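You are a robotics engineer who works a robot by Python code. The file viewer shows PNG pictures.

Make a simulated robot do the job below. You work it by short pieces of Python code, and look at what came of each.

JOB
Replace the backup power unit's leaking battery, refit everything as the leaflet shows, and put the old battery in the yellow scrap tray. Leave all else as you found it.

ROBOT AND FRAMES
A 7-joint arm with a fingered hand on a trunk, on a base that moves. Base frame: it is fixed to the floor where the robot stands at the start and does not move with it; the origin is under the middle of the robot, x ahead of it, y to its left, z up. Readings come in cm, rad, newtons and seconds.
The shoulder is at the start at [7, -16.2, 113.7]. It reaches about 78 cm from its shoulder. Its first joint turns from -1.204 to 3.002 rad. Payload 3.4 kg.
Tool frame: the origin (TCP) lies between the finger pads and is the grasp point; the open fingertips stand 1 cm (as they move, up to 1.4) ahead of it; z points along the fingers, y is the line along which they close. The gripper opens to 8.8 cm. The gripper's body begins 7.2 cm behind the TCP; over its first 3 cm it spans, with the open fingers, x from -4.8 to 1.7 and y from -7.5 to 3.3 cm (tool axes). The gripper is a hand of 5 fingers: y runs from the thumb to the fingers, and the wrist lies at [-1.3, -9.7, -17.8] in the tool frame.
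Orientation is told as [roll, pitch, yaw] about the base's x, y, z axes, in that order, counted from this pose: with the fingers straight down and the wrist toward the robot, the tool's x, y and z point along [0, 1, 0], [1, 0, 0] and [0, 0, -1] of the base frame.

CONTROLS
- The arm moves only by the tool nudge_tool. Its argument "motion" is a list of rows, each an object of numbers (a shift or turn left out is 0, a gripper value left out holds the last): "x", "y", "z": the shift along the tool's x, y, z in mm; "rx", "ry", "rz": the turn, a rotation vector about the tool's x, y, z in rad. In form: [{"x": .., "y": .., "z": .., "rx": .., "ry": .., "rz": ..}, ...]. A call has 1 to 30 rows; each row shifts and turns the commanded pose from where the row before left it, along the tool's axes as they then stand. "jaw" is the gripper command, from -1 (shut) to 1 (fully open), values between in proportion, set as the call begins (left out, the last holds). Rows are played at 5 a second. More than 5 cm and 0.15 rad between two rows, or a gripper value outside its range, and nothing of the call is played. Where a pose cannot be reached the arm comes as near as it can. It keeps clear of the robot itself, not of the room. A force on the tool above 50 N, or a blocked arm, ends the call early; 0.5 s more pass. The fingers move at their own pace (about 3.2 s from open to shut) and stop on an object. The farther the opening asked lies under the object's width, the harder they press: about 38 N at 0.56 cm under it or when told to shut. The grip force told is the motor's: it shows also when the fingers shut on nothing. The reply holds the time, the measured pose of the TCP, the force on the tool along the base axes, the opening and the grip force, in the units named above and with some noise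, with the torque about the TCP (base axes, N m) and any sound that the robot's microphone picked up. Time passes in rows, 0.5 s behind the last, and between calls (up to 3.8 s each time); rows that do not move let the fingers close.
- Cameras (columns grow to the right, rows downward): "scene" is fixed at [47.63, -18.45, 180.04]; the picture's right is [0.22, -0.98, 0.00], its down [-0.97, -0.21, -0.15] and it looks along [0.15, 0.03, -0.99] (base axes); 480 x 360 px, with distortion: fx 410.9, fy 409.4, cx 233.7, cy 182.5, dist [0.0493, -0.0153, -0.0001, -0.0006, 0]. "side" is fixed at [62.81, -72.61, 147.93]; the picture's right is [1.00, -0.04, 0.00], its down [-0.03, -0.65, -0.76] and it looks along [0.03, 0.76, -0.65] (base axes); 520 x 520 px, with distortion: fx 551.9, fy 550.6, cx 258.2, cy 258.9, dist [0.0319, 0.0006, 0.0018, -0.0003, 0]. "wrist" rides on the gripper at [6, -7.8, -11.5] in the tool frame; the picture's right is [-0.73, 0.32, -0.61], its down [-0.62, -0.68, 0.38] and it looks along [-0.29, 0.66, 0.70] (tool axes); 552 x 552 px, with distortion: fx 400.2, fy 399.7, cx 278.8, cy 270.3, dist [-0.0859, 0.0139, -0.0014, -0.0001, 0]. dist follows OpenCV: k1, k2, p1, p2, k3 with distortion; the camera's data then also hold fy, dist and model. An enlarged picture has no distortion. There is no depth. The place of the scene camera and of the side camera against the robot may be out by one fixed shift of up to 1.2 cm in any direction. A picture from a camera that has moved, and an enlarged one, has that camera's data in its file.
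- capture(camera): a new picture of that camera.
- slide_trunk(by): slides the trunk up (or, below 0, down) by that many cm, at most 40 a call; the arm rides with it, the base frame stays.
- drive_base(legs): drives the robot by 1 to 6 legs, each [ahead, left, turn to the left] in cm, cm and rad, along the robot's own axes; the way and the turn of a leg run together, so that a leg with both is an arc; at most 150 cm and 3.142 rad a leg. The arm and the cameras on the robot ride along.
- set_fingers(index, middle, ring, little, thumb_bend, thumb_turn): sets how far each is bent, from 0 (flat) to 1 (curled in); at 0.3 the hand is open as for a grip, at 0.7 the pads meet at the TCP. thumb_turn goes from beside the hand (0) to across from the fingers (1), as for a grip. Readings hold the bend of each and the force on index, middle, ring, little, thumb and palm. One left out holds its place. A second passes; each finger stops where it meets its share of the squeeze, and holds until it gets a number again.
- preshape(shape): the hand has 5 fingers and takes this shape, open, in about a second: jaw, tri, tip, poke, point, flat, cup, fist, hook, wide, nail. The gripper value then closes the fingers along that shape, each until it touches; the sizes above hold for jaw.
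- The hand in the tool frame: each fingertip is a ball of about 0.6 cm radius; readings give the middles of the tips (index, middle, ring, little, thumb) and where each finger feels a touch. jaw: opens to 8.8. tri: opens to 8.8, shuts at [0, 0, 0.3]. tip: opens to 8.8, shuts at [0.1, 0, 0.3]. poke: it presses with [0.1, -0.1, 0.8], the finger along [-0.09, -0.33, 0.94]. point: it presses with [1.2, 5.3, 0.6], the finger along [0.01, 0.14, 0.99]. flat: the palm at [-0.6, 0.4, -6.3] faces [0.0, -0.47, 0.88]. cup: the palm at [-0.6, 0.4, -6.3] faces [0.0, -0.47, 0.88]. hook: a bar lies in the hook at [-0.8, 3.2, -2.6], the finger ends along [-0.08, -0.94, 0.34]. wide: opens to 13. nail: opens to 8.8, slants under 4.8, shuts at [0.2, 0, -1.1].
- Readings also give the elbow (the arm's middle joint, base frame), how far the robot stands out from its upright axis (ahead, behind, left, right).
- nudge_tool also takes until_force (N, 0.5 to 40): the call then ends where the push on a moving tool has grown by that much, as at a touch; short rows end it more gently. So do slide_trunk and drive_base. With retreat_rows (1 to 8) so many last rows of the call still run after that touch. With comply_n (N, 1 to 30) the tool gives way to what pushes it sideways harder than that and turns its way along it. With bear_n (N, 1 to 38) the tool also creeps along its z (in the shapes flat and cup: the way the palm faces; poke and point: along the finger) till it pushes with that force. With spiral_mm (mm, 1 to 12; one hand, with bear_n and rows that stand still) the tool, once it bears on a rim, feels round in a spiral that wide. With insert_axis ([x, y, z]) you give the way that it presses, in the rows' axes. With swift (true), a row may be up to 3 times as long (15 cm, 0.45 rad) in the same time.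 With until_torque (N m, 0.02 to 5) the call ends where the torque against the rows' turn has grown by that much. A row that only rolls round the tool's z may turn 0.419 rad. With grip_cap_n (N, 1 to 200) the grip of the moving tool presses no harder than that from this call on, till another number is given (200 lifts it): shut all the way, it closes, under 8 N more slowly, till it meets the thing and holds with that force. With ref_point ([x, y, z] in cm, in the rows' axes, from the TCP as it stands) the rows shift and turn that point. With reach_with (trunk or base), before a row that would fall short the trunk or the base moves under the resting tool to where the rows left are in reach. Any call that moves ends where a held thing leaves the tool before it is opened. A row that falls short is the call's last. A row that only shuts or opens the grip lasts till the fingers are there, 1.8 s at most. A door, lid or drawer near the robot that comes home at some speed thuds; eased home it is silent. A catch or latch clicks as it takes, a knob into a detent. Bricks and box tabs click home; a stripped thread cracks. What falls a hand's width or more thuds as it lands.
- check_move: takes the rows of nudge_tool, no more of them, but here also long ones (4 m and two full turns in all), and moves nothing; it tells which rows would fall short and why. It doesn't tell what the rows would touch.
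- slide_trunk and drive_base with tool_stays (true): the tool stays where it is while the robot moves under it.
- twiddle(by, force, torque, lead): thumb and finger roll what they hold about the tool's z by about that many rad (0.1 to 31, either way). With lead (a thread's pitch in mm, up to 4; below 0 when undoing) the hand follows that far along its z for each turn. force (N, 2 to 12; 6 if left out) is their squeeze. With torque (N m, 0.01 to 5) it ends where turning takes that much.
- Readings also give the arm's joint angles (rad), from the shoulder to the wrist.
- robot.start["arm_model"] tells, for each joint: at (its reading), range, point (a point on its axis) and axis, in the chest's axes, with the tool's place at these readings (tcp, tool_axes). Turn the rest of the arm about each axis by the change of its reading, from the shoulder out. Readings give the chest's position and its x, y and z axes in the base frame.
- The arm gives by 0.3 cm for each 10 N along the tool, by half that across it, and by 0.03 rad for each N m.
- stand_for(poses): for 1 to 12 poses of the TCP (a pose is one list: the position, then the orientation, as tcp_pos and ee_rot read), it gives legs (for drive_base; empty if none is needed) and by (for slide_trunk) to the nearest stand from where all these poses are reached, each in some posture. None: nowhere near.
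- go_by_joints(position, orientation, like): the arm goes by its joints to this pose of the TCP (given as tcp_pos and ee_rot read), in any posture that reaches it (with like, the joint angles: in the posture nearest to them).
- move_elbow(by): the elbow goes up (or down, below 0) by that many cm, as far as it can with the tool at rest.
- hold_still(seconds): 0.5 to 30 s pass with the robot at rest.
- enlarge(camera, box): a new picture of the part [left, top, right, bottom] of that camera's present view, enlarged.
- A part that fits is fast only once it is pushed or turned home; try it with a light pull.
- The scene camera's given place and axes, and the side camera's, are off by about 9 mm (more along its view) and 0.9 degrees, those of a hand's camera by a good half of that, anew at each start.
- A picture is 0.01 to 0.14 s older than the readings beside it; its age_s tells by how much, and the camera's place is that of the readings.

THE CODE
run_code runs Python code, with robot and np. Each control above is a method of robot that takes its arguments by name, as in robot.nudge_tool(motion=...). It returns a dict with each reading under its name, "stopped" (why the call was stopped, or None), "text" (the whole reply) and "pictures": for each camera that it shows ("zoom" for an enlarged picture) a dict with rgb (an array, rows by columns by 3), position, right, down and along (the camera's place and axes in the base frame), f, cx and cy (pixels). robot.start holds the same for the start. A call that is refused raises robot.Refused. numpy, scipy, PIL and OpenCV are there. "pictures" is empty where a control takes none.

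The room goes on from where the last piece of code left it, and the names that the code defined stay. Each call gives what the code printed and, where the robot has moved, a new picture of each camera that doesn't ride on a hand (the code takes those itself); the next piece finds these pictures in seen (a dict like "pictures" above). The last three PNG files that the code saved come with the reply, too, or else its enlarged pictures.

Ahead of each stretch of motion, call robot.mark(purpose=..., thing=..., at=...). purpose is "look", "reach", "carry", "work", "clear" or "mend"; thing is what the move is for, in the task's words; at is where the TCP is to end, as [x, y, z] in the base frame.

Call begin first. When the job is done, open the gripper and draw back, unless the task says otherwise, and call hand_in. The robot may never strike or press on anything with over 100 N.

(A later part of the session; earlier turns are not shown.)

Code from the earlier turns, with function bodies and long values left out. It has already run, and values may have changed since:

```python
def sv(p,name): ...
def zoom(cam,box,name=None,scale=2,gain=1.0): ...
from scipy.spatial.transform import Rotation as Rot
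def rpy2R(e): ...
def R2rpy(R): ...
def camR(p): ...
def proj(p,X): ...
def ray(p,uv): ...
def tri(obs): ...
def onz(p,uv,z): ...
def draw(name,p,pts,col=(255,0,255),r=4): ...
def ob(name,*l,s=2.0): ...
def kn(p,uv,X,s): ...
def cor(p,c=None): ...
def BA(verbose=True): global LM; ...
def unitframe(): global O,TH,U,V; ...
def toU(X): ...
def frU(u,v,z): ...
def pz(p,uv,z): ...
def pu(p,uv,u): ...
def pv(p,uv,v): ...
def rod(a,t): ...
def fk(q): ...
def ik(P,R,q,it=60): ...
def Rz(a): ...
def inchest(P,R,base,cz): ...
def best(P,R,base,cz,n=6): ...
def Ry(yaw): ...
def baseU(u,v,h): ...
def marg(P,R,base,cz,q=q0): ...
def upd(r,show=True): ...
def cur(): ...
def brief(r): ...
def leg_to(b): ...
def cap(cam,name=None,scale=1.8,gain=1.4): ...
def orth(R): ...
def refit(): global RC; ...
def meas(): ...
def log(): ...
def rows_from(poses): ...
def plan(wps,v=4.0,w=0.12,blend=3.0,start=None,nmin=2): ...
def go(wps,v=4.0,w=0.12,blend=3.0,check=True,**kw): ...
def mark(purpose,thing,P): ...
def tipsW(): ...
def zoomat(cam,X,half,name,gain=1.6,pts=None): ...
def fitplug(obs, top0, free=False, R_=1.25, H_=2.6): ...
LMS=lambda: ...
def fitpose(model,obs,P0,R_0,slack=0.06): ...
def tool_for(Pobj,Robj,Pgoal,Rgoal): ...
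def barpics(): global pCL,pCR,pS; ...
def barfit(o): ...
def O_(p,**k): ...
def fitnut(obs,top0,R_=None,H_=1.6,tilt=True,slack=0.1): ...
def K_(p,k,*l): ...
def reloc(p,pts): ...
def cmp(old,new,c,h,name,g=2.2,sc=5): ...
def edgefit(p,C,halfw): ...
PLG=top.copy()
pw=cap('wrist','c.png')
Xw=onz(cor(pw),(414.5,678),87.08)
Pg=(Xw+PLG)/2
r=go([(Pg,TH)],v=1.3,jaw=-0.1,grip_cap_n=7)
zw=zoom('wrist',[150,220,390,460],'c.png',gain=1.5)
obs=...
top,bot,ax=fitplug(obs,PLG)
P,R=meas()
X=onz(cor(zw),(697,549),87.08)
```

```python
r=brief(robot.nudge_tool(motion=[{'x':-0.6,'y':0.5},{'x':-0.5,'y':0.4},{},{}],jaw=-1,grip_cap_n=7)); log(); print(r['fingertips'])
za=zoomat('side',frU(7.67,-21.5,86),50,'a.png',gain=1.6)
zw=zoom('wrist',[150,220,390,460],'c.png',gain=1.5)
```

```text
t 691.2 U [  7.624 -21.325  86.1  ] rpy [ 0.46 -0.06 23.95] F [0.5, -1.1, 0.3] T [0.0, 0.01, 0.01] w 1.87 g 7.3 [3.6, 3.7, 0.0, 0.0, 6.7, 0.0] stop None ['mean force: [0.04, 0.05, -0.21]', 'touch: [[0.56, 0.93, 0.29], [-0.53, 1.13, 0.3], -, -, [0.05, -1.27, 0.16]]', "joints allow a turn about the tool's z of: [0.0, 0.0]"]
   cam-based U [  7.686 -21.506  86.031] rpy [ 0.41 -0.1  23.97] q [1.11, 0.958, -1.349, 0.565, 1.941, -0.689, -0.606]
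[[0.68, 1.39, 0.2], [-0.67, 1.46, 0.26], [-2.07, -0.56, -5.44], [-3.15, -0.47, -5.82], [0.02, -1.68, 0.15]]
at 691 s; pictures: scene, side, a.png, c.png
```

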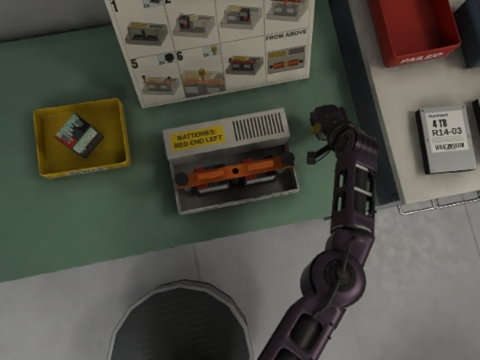

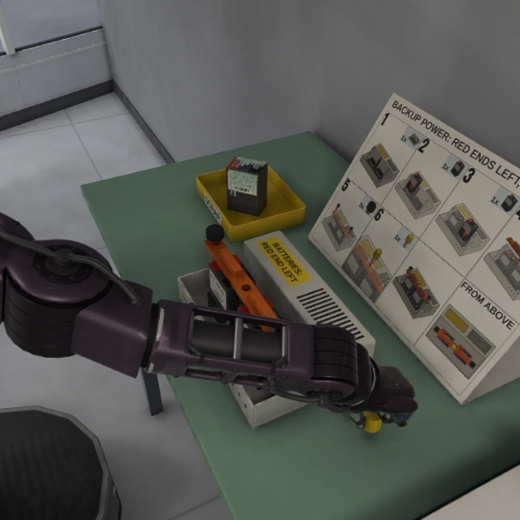

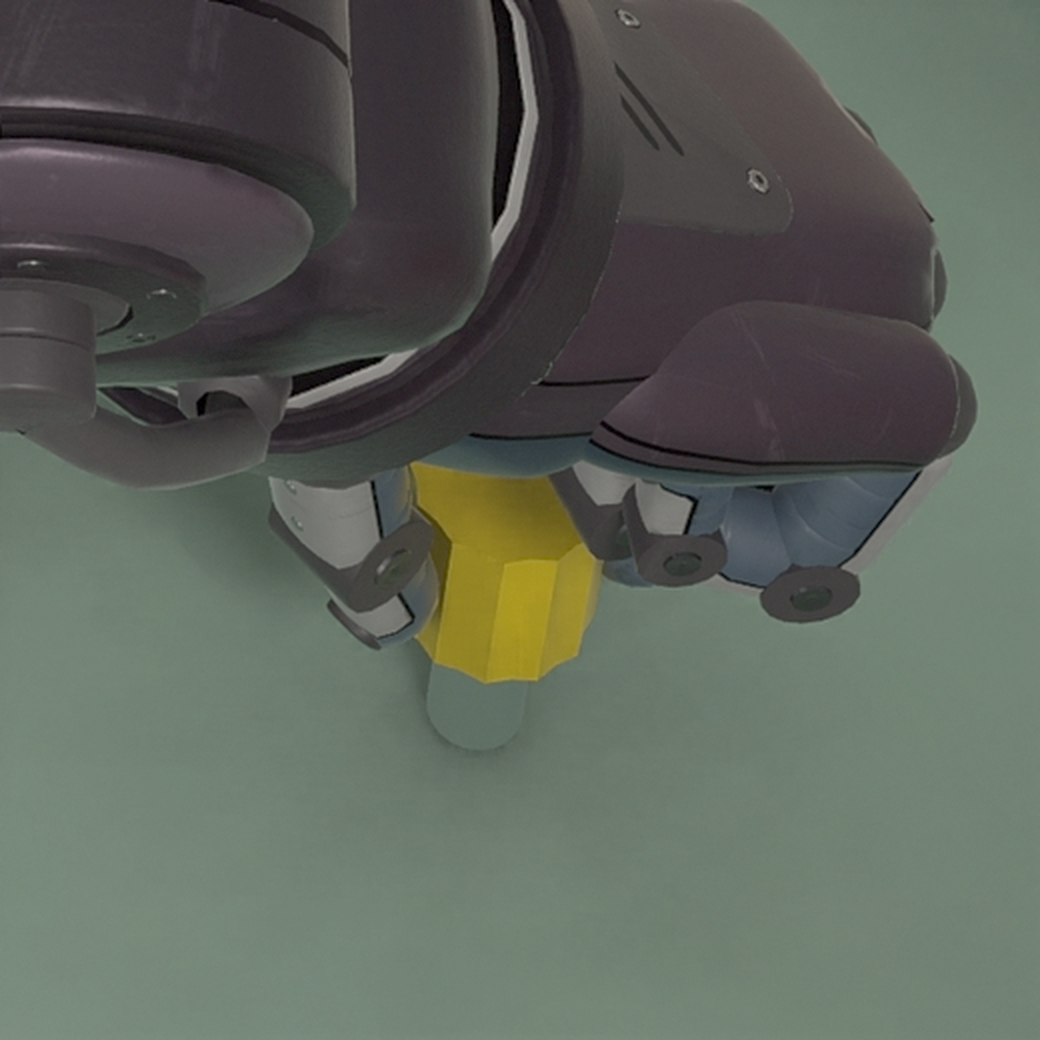

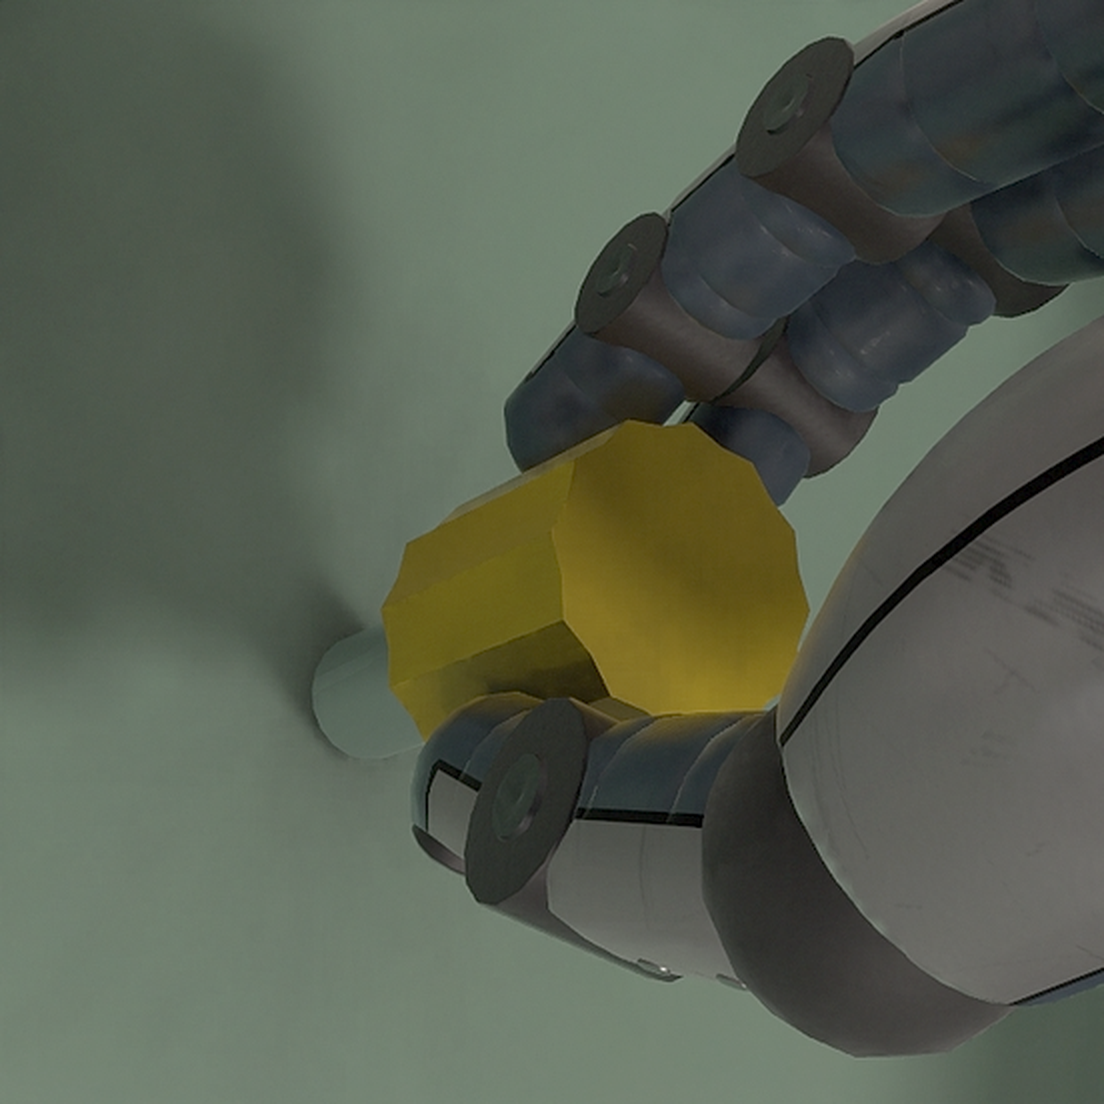

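```python
P,R=meas()
mark('carry','yellow plug',frU(0,0,95.7))
r=go([(P+[0,0,11],TH),(frU(5.5,-13,102.5),TH),(frU(0.0,-0.3,102.3),TH),(frU(0.0,0,99.1),TH)],v=3.2,blend=3.0,grip_cap_n=13); print(r['fingertips'])
za=zoomat('side',frU(0,0,96.5),43,'a.png',gain=1.8)
zw=zoom('wrist',[120,230,360,470],'c.png',gain=1.5)
pw=cap('wrist','b.png')
```

```text
t 695.2 U [-0.107  0.33  99.25 ] rpy [-0.11  0.06 24.47] F [-0.1, -0.3, 0.5] T [0.03, 0.0, 0.01] w 1.73 g 12.9 [5.5, 5.9, 0.1, 0.0, 12.2, 0.0] stop None ['touch: [[0.61, 0.98, 0.31], [-0.72, 1.09, 0.26], -, -, [-0.02, -1.16, 0.21]]', "joints allow a turn about the tool's z of: [0.524, -1.745]"]
   cam-based U [-0.041  0.343 99.129] rpy [-0.14 -0.03 24.54] q [1.525, 1.299, -1.639, 1.993, 1.023, -1.018, 0.887]
[[0.77, 1.45, 0.28], [-0.81, 1.36, 0.38], [-2.12, -0.49, -5.47], [-3.15, -0.47, -5.82], [0.0, -1.59, 0.29]]
at 695 s; pictures: scene, side, a.png, c.png, b.png
```

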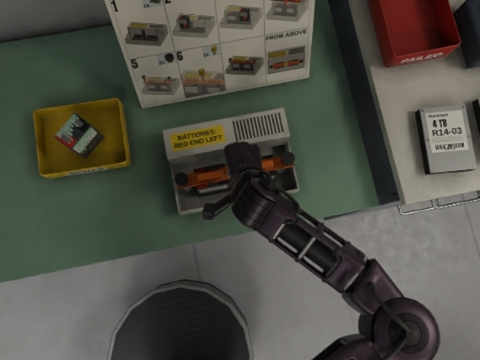

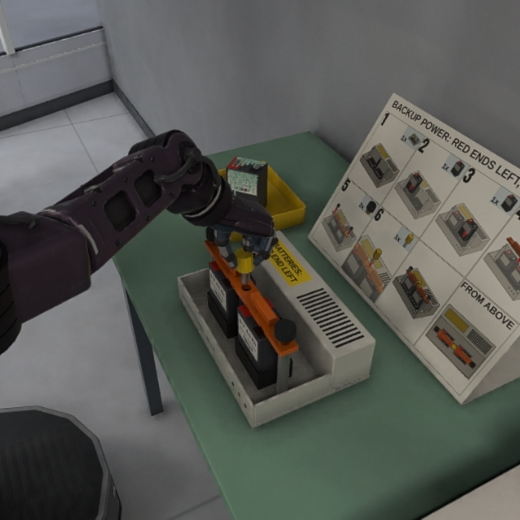

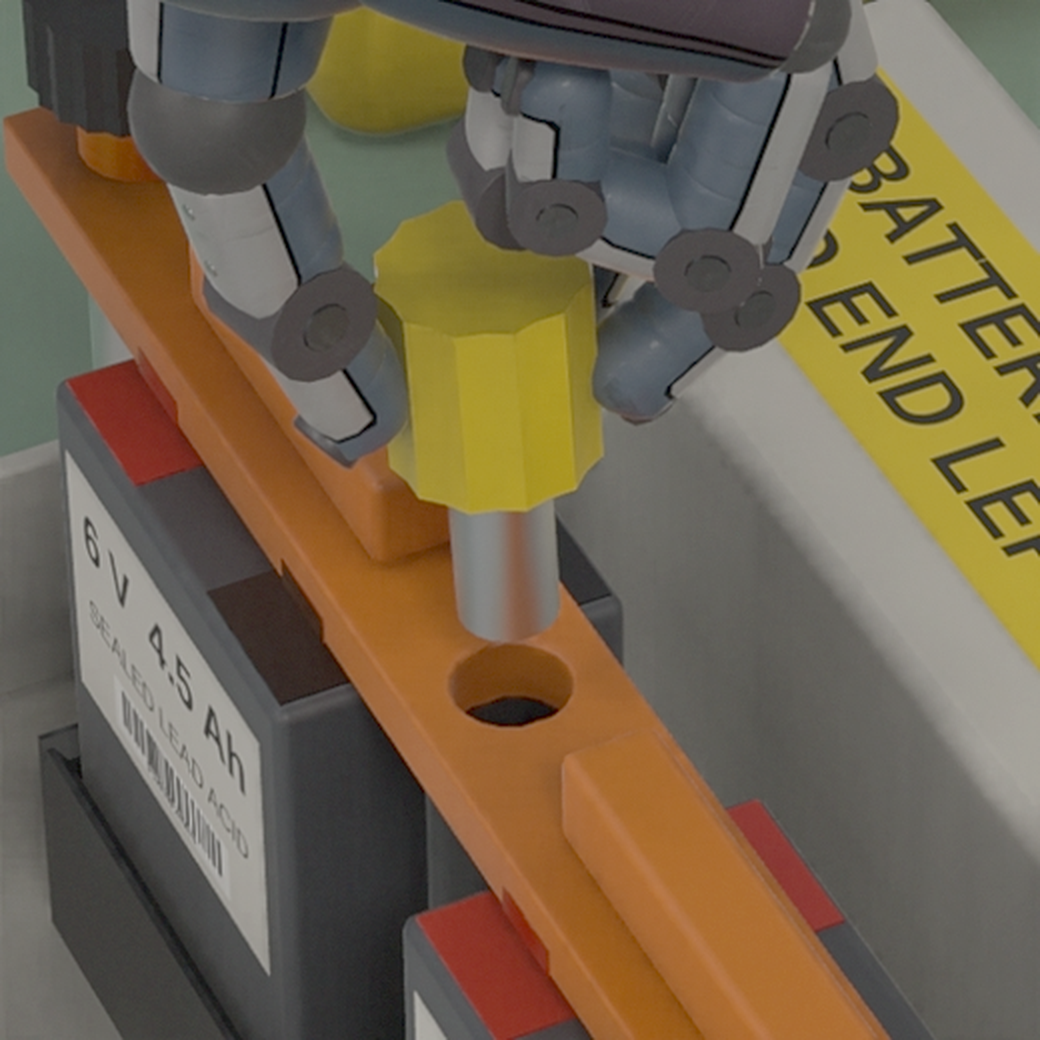

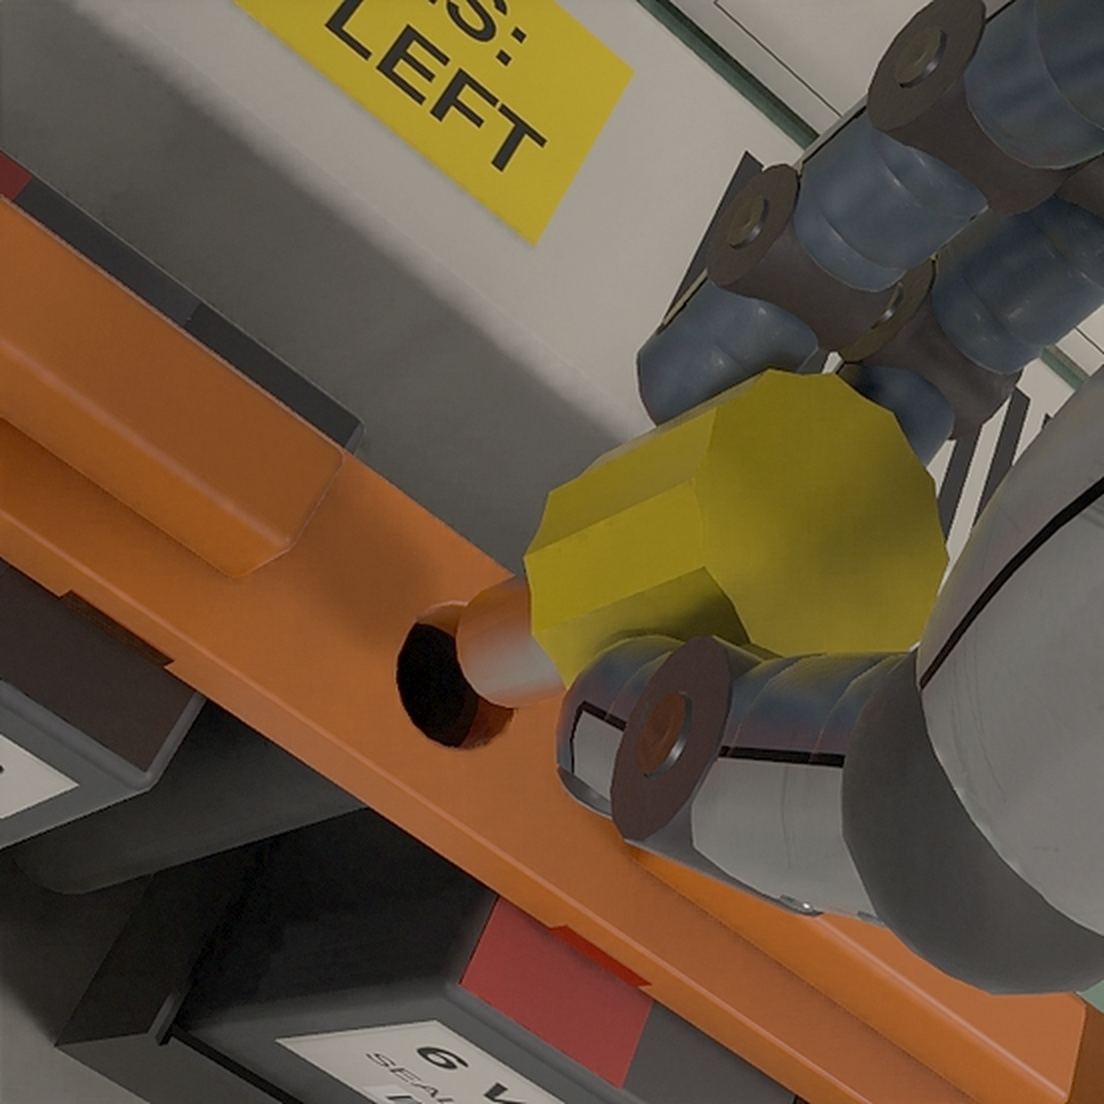

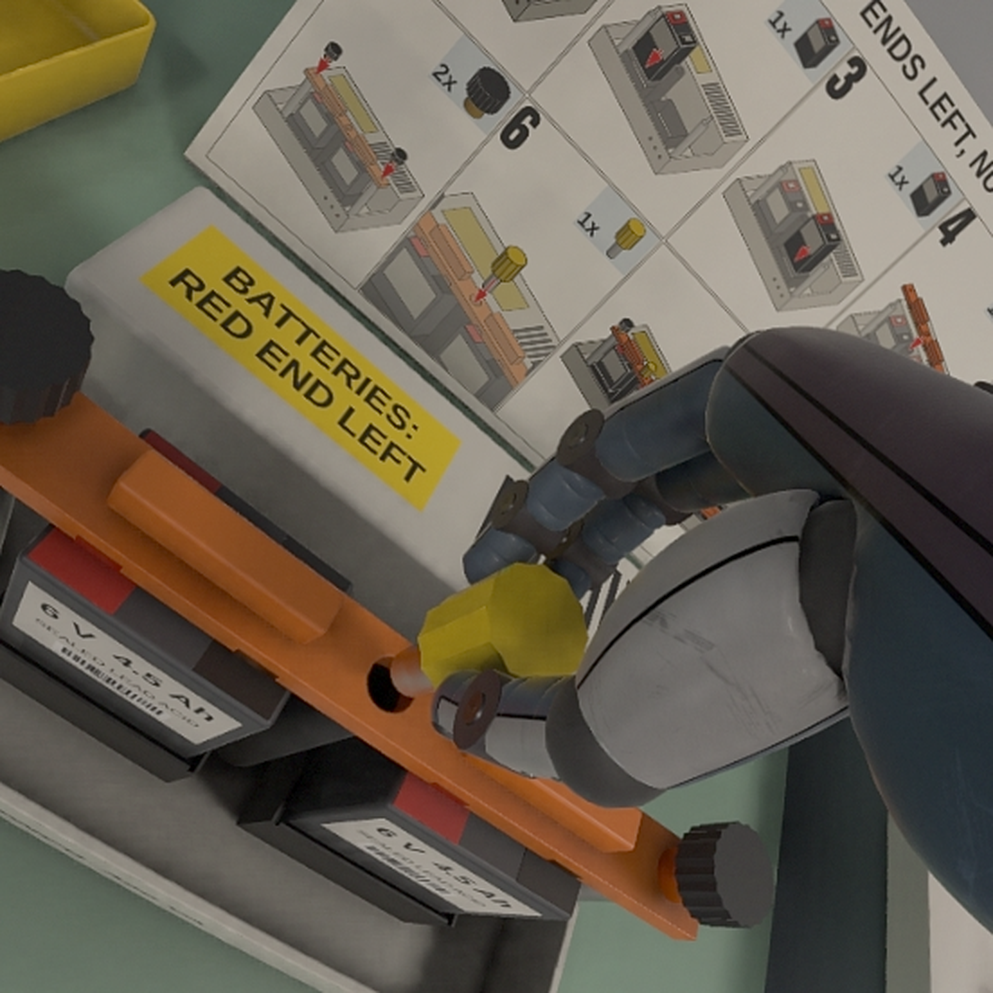

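```python
Hs=onz(cor(za),(511.5,684.5),93.98); Hw=onz(cor(zw),(461,675),93.98); print('hole',toU(Hs),toU(Hw))
HC=frU(-0.01,0,93.98)
zw2=reloc(zw,[(Hs,(461,675))])
obs=K_(za,0,(405,322),(456,336),(513,334),(563,311),(591,274),(402,225),(451,203),(374,259))+K_(za,1,(389,465),(418,497),(467,511),(523,511),(574,490),(602,454))+K_(za,2,(508,606))
for w_ in (zw,zw2):
    o=obs+K_(w_,0,(771,369),(832,373),(893,412),(935,480),(948,559),(717,406),(695,478),(704,566),(749,642))+K_(w_,1,(549,492),(524,557),(531,630))+K_(w_,2,(510,645))
    top,bot,ax=fitplug(o,frU(0,0.3,100.1)); print(toU(top),toU(bot),np.degrees([ax@U,ax@V]))
a=np.linspace(0,2*np.pi,16,endpoint=False); ring=np.c_[np.cos(a),np.sin(a),0*a]
draw('a.png',cor(za),np.r_[bot+0.6*ring,Hs+0.72*ring]); draw('c.png',cor(zw2),np.r_[bot+0.6*ring,Hs+0.72*ring])
```

```text
hole [-0.13  -0.105 93.98 ] [-0.057  0.13  93.98 ]
reloc [ 0.005 -0.219  0.038 -0.001 -0.    -0.   ] [0.258 0.312]
rms 1.9882079650308677 [ 1.25   2.6    5.    -0.002 -0.016 -0.16 ]
[ -0.181   0.368 100.167] [-0.014  0.232 95.172] [-1.912  1.556]
rms 2.0026452708450435 [ 1.25   2.6    5.    -0.002  0.017 -0.036]
[ -0.275   0.159 100.214] [-0.108  0.022 95.218] [-1.92   1.571]
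at 695 s; pictures: a.png, c.png
```

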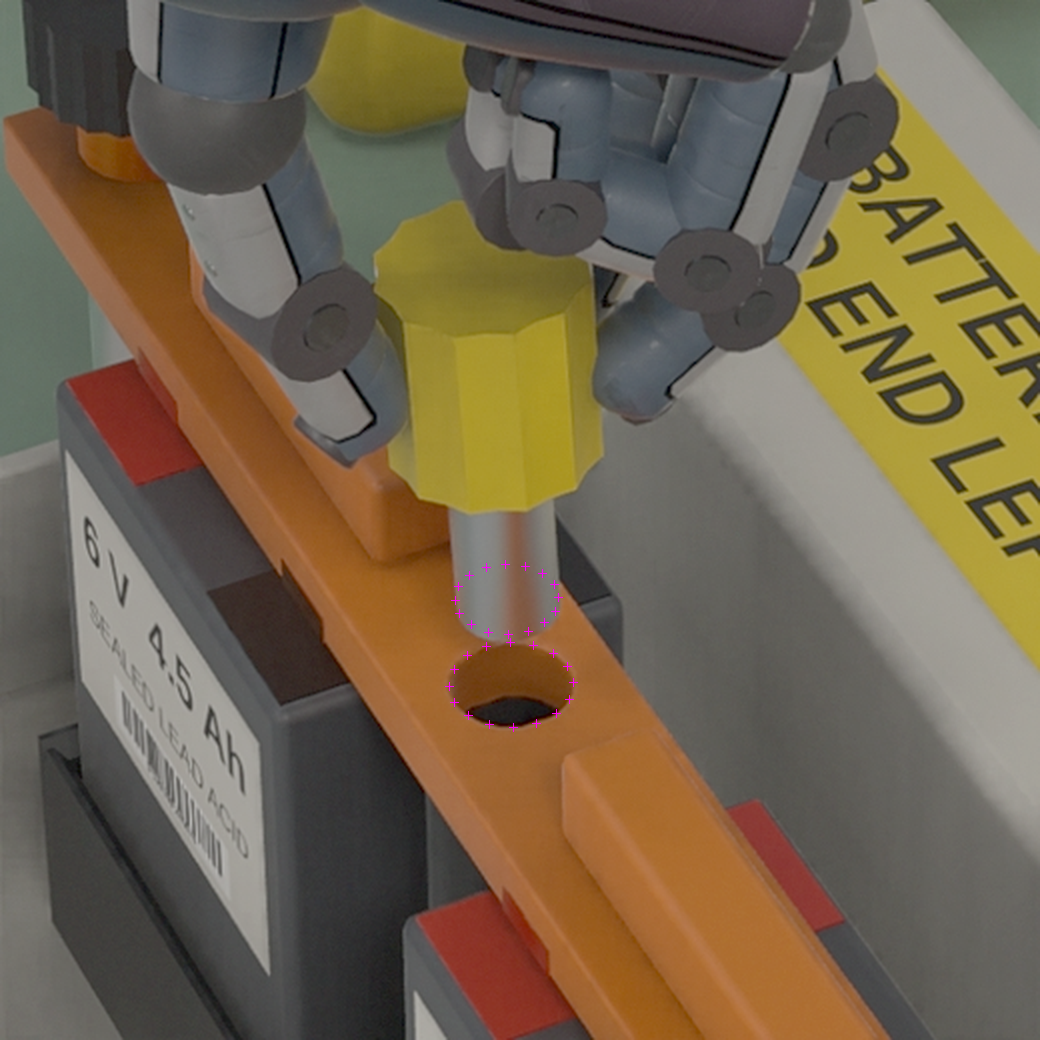

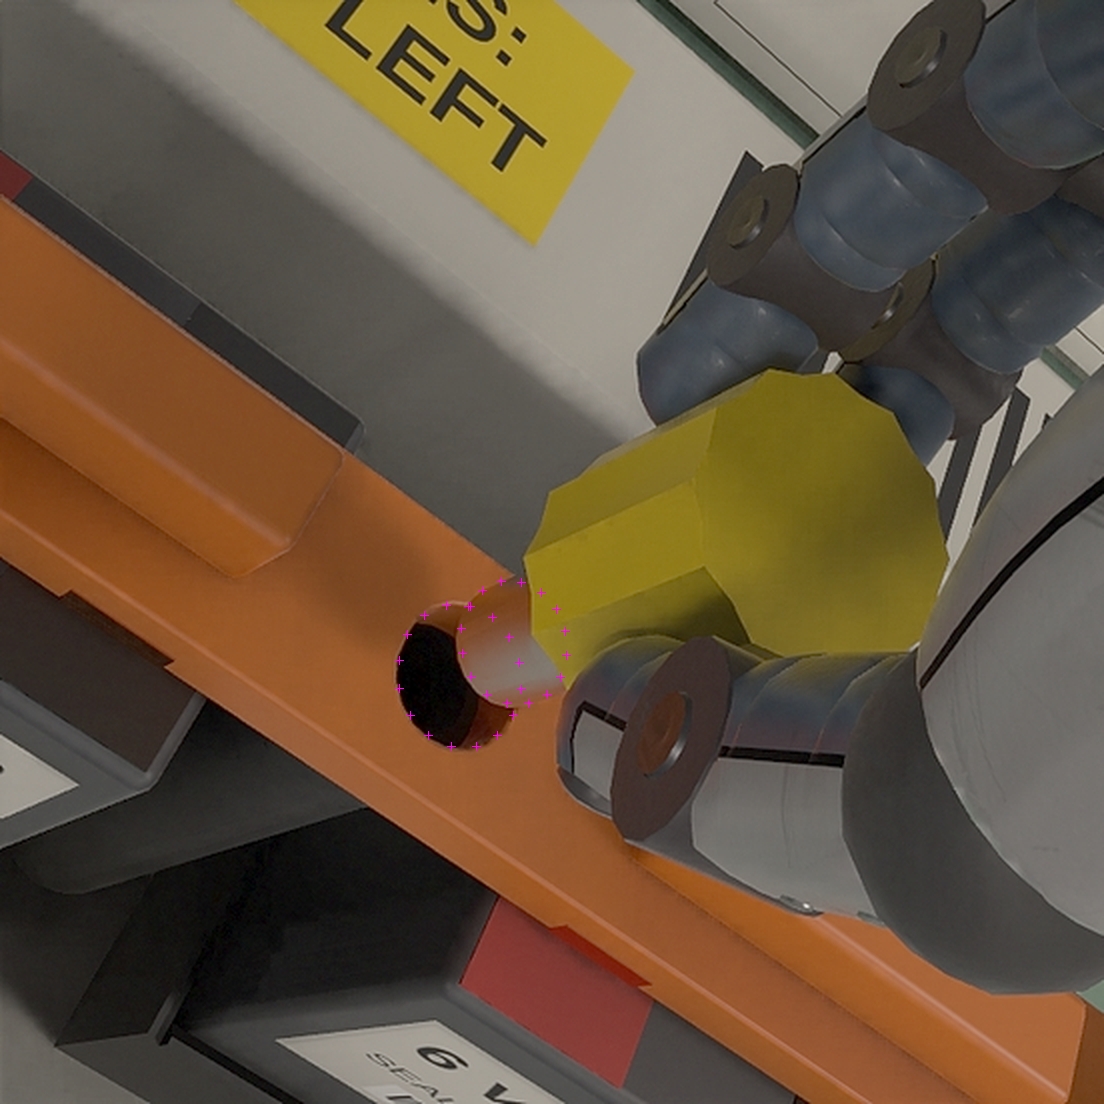

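```python
def Ralign(ax):
    k=np.cross(ax,[0,0,1.0]); s=np.linalg.norm(k); return Rot.from_rotvec(k/s*np.arcsin(s)).as_matrix()
Pt,e=tool_for(bot,np.eye(3),Hs+[0,0,0.25],Ralign(ax)); print(toU(Pt),np.degrees(e))
r=go([(Pt,e)],v=0.5,w=0.02,until_force=4)
za=zoomat('side',frU(0,0,96.5),43,'a.png',gain=1.8)
zw=zoom('wrist',[120,230,360,470],'c.png',gain=1.5)
```

```text
[ 0.068  0.109 98.144] [ 1.447  1.876 24.565]
t 696.6 U [ 0.02  -0.121 98.39 ] rpy [ 1.43  2.29 24.58] F [-0.4, 0.2, 0.5] T [0.03, -0.01, -0.03] w 1.8 g 13.2 [6.4, 5.8, 0.1, 0.0, 12.7, 0.1] stop None ['touch: [[0.61, 1.03, 0.32], [-0.67, 1.09, 0.34], -, -, [0.01, -1.21, 0.21]]', "joints allow a turn about the tool's z of: [1.571, -1.571]"]
   cam-based U [ 0.035 -0.361 98.286] rpy [ 1.18  2.13 24.61] q [1.513, 1.292, -1.642, 1.941, 1.084, -0.997, 0.836]
at 697 s; pictures: scene, side, a.png, c.png
```

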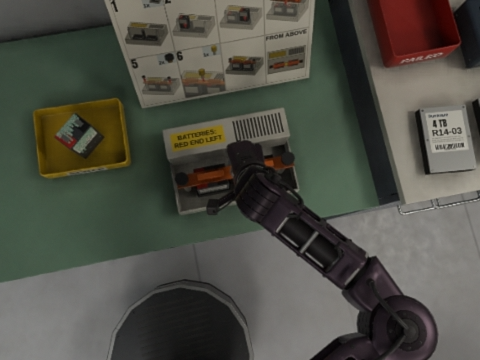

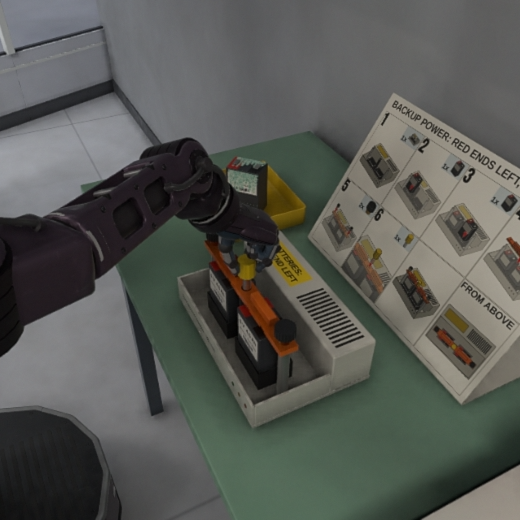

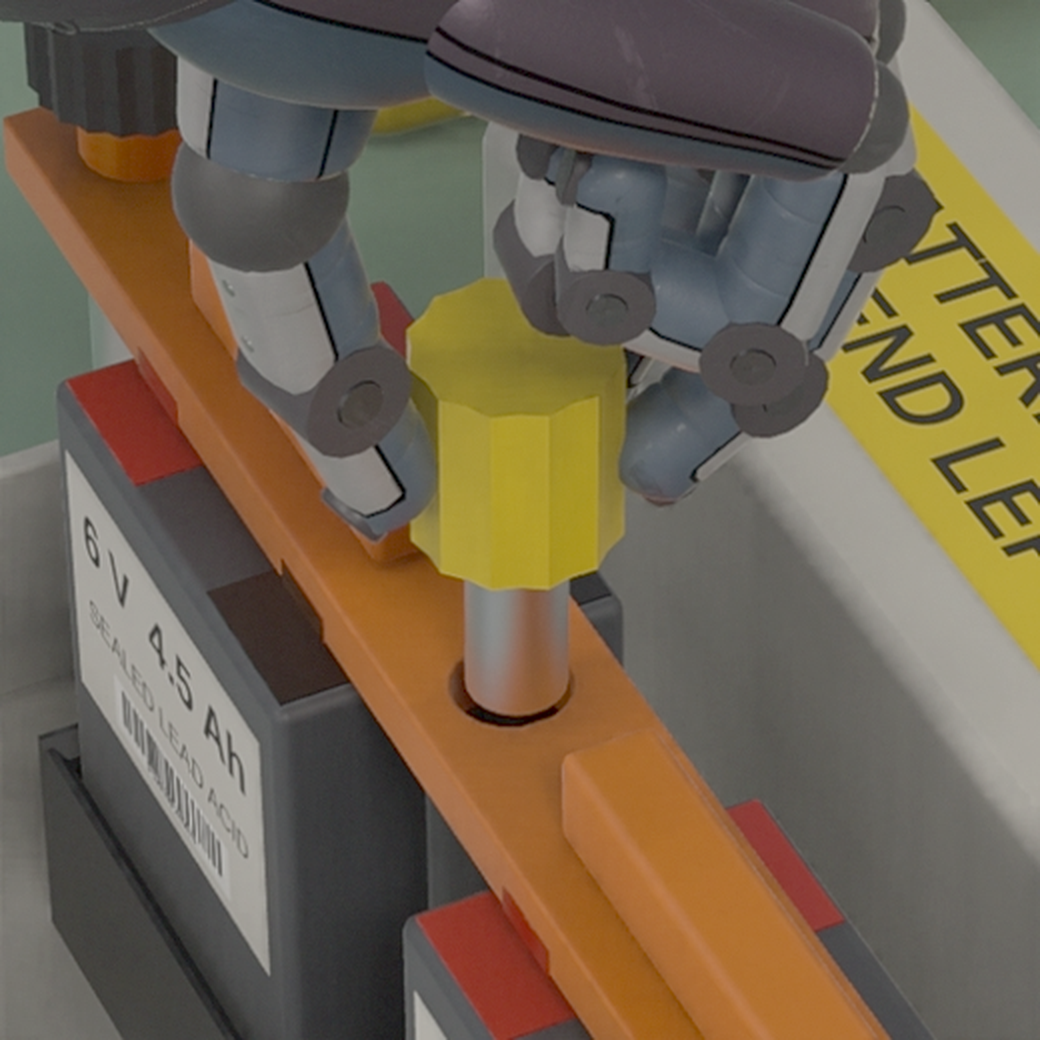

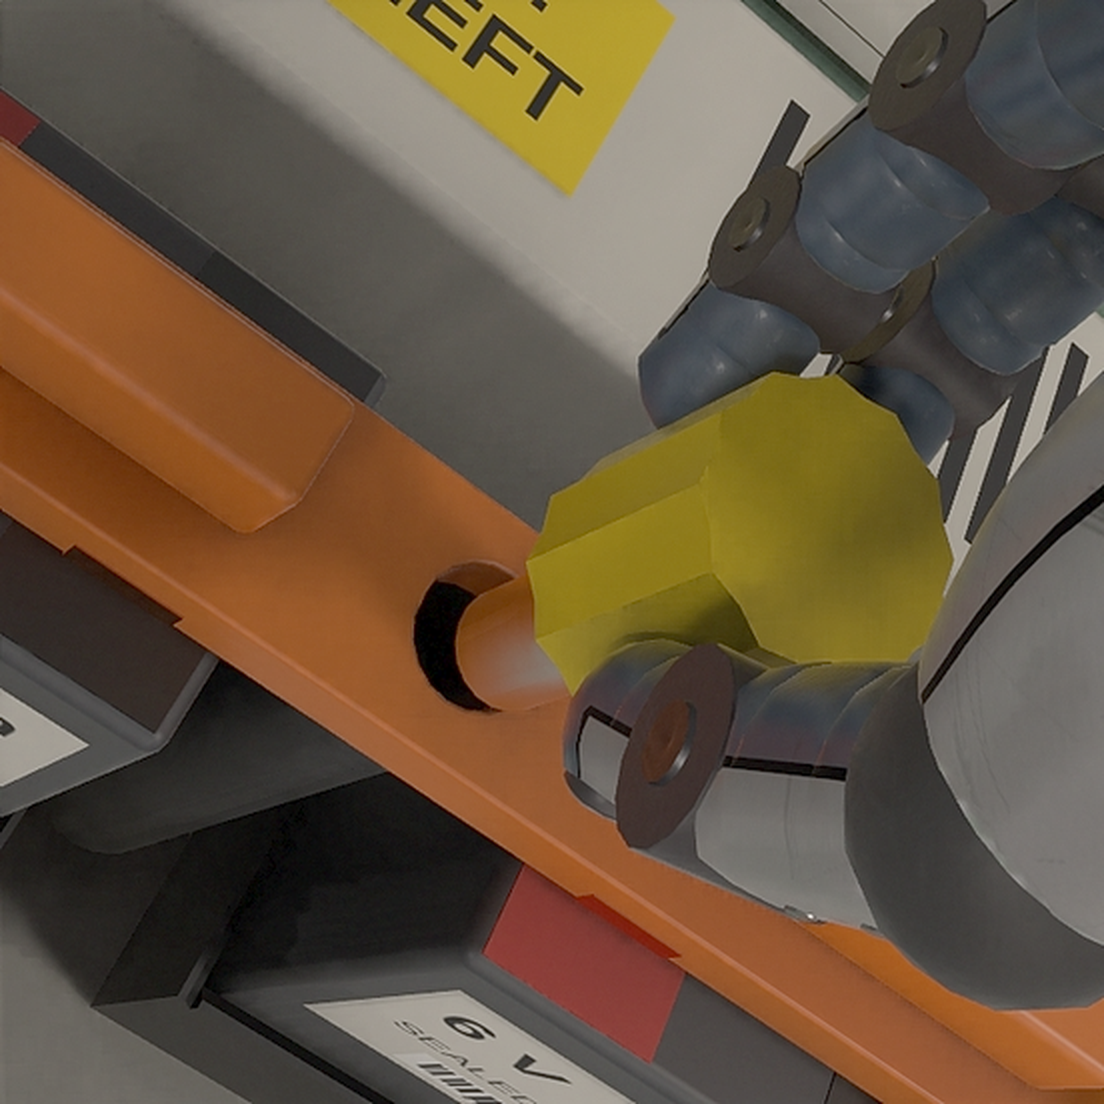

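```python
zw2=reloc(zw,[(Hs,(480,635.5))])
o=K_(za,0,(439,400),(490,416),(547,415),(597,393),(626,356),(437,298),(487,280),(407,331))+K_(za,1,(410,539),(439,573),(489,588),(546,589),(597,568),(625,532))+K_(za,2,(517,680))
o+=K_(zw2,0,(774,372),(836,376),(897,416),(939,486),(952,566),(721,411),(701,484),(711,573),(757,650))+K_(zw2,1,(552,495),(527,562),(535,637))+K_(zw2,2,(512,648))
top,bot,ax=fitplug(o,frU(0,-0.3,99.3)); print(toU(top),toU(bot),np.degrees([ax@U,ax@V]),toU(bot)-toU(Hs))
X=tri([(cor(za),(517,680)),(cor(zw2),(512,648))]); print(X if isinstance(X,tuple) else toU(X)-toU(Hs))
```

```text
reloc [-0.041  0.015 -0.024  0.     0.     0.   ] [-0.083  0.021]
rms 1.97745183931318 [1.25  2.6   5.    0.022 0.027 0.003]
[-0.143 -0.359 99.358] [-0.186 -0.342 94.358] [ 0.502 -0.203] [-0.056 -0.237  0.378]
(array([ 63.508, -17.443,  94.28 ]), [0.0, 0.0])
at 697 s; pictures: none, as the robot has not moved
```

```python
P,R=meas()
def wrows(ds):
    P,R=meas(); return [dict(zip('xyz',map(float,10*(np.array(d)@R)))) for d in ds]
Z=np.array([0,0,1.0])
r=brief(robot.nudge_tool(motion=wrows([0.03*U+0.11*V-0.08*Z,0.02*U+0.10*V-0.08*Z]),until_force=4)); log()
za=zoomat('side',frU(0,0,96.5),43,'a.png',gain=1.8)
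zw=zoom('wrist',[120,230,360,470],'c.png',gain=1.5)
```

```text
t 697.4 U [ 0.05   0.117 98.27 ] rpy [ 1.26  2.18 24.47] F [-0.8, 0.1, 0.0] T [-0.02, 0.01, -0.01] w 1.8 g 13.0 [6.4, 6.0, 0.0, 0.0, 12.9, 0.0] stop None ['touch: [[0.54, 0.95, 0.34], [-0.68, 1.09, 0.33], -, -, [-0.01, -1.23, 0.17]]', "joints allow a turn about the tool's z of: [1.571, -1.571]"]
   cam-based U [-0.015  0.052 98.188] rpy [ 1.28  2.2  24.5 ] q [1.51, 1.286, -1.641, 1.944, 1.077, -0.998, 0.846]
at 697 s; pictures: scene, side, a.png, c.png
```

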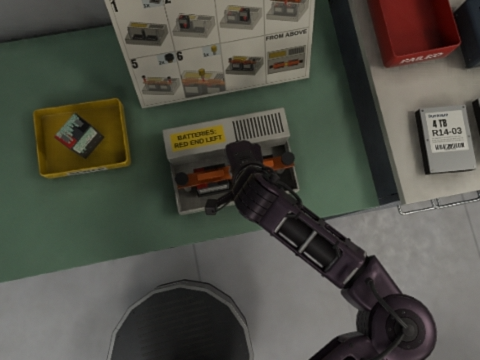

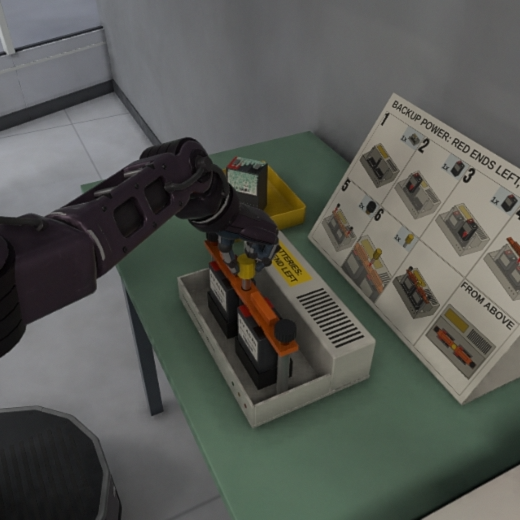

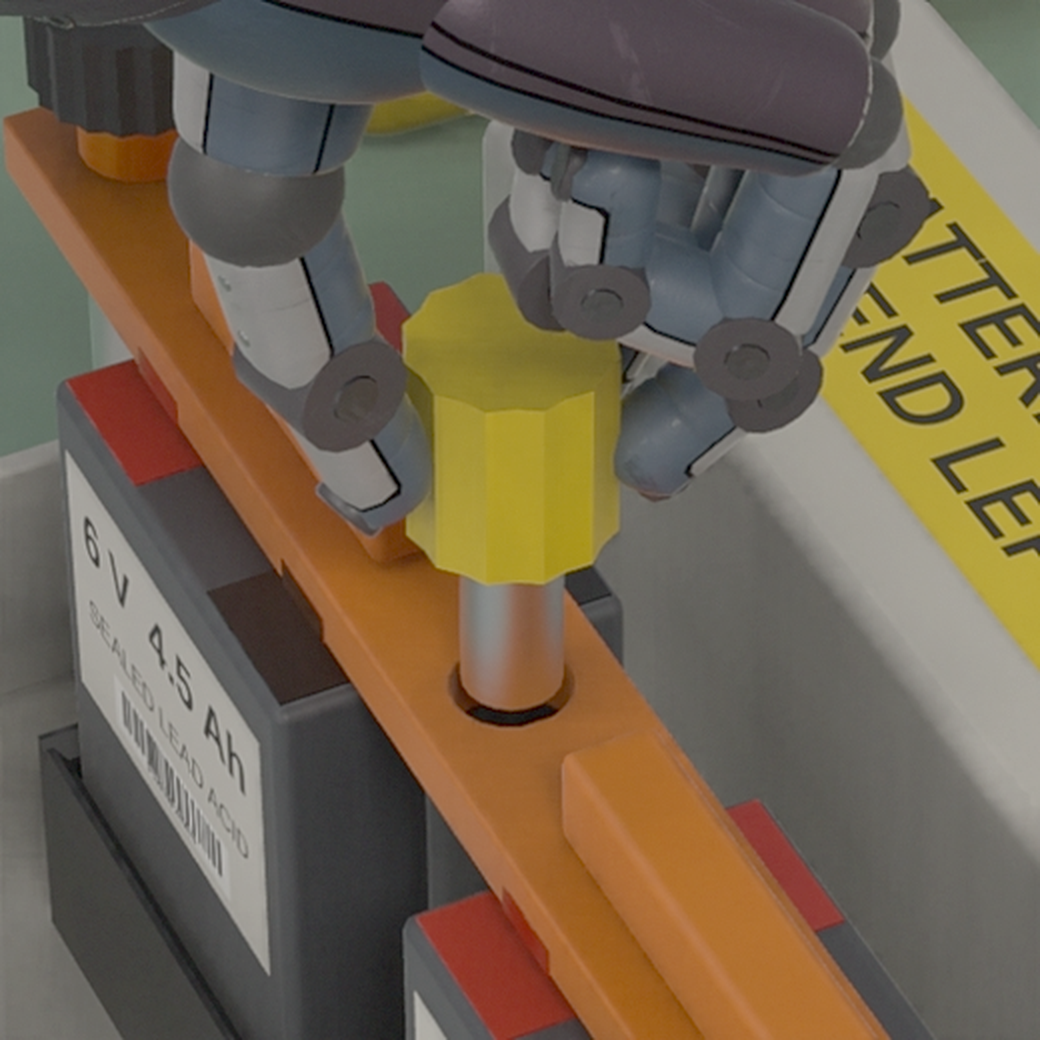

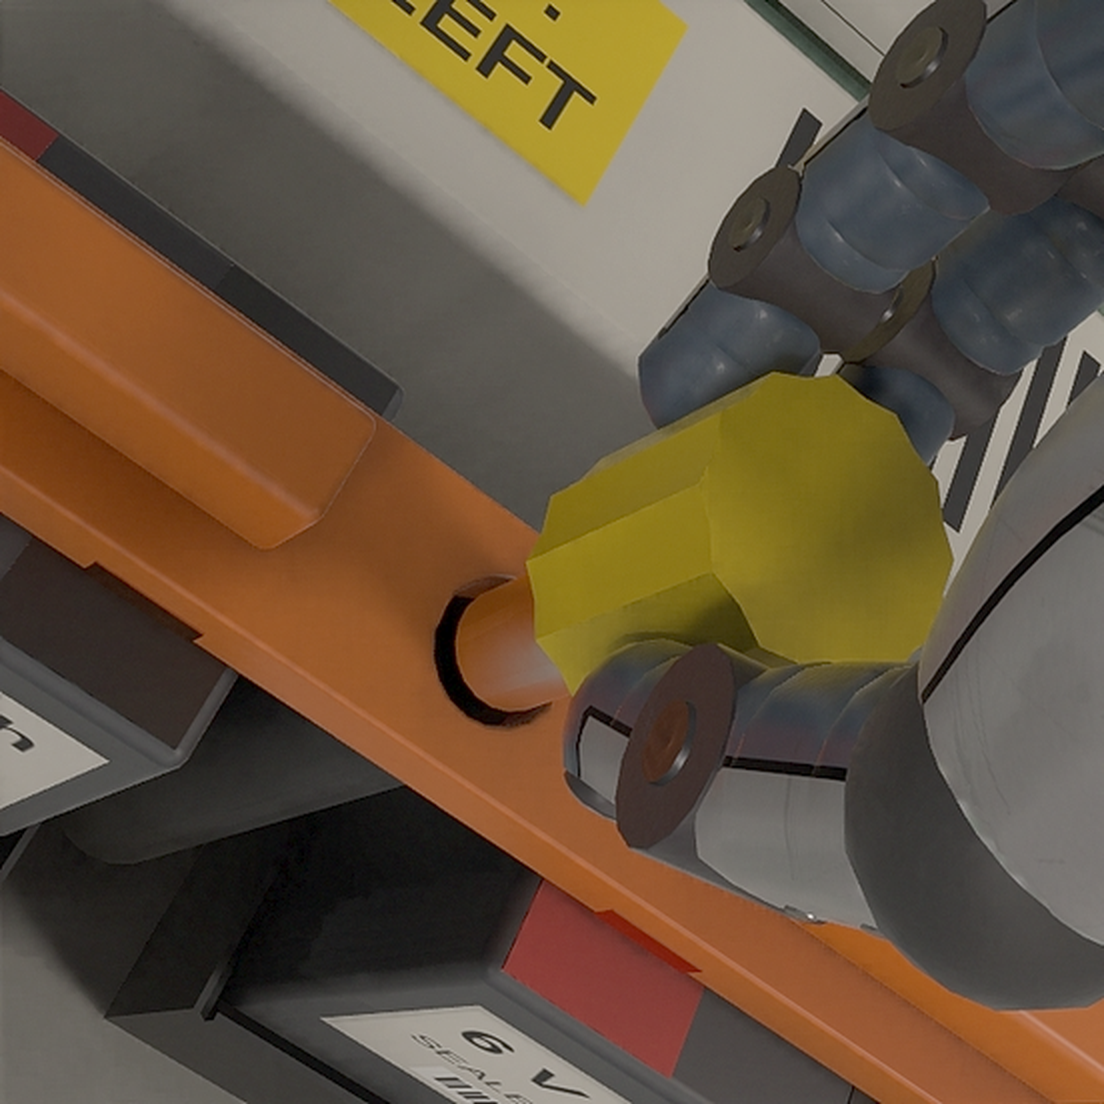

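```python
P,R=meas()
mark('work','yellow plug',P-[0,0,2.6])
r=brief(robot.nudge_tool(motion=wrows([-0.2*Z]*14),until_force=6)); log(); print(r['fingertips'])
za=zoomat('side',frU(0,0,96.5),43,'a.png',gain=1.8)
zw=zoom('wrist',[120,230,360,470],'c.png',gain=1.5)
```

```text
t 699.6 U [-0.106  0.308 97.19 ] rpy [ 1.32  2.18 24.52] F [0.7, 0.3, 1.1] T [-0.02, 0.01, -0.04] w 1.85 g 12.9 [6.7, 6.4, 0.1, 0.1, 13.2, 0.0] stop stopped in row 9: the force on the tool changed by as much as was asked; the commanded pose now lies on the row's line, as far along as the tool got ['touch: [[0.58, 0.97, 0.3], [-0.7, 1.09, 0.26], -, -, [-0.02, -1.38, 0.16]]', "joints allow a turn about the tool's z of: [1.571, -1.571]", "stopped in row 9: the force on the tool changed by as much as was asked; the commanded pose now lies on the row's line, as far along as the tool got"]
   cam-based U [ 0.022  0.073 97.146] rpy [ 1.3   2.13 24.6 ] q [1.482, 1.281, -1.646, 1.939, 1.051, -0.976, 0.86]
[[0.83, 1.31, 0.26], [-0.81, 1.36, 0.38], [-2.12, -0.49, -5.47], [-3.15, -0.47, -5.82], [0.01, -1.69, 0.2]]
at 700 s; pictures: scene, side, a.png, c.png
```

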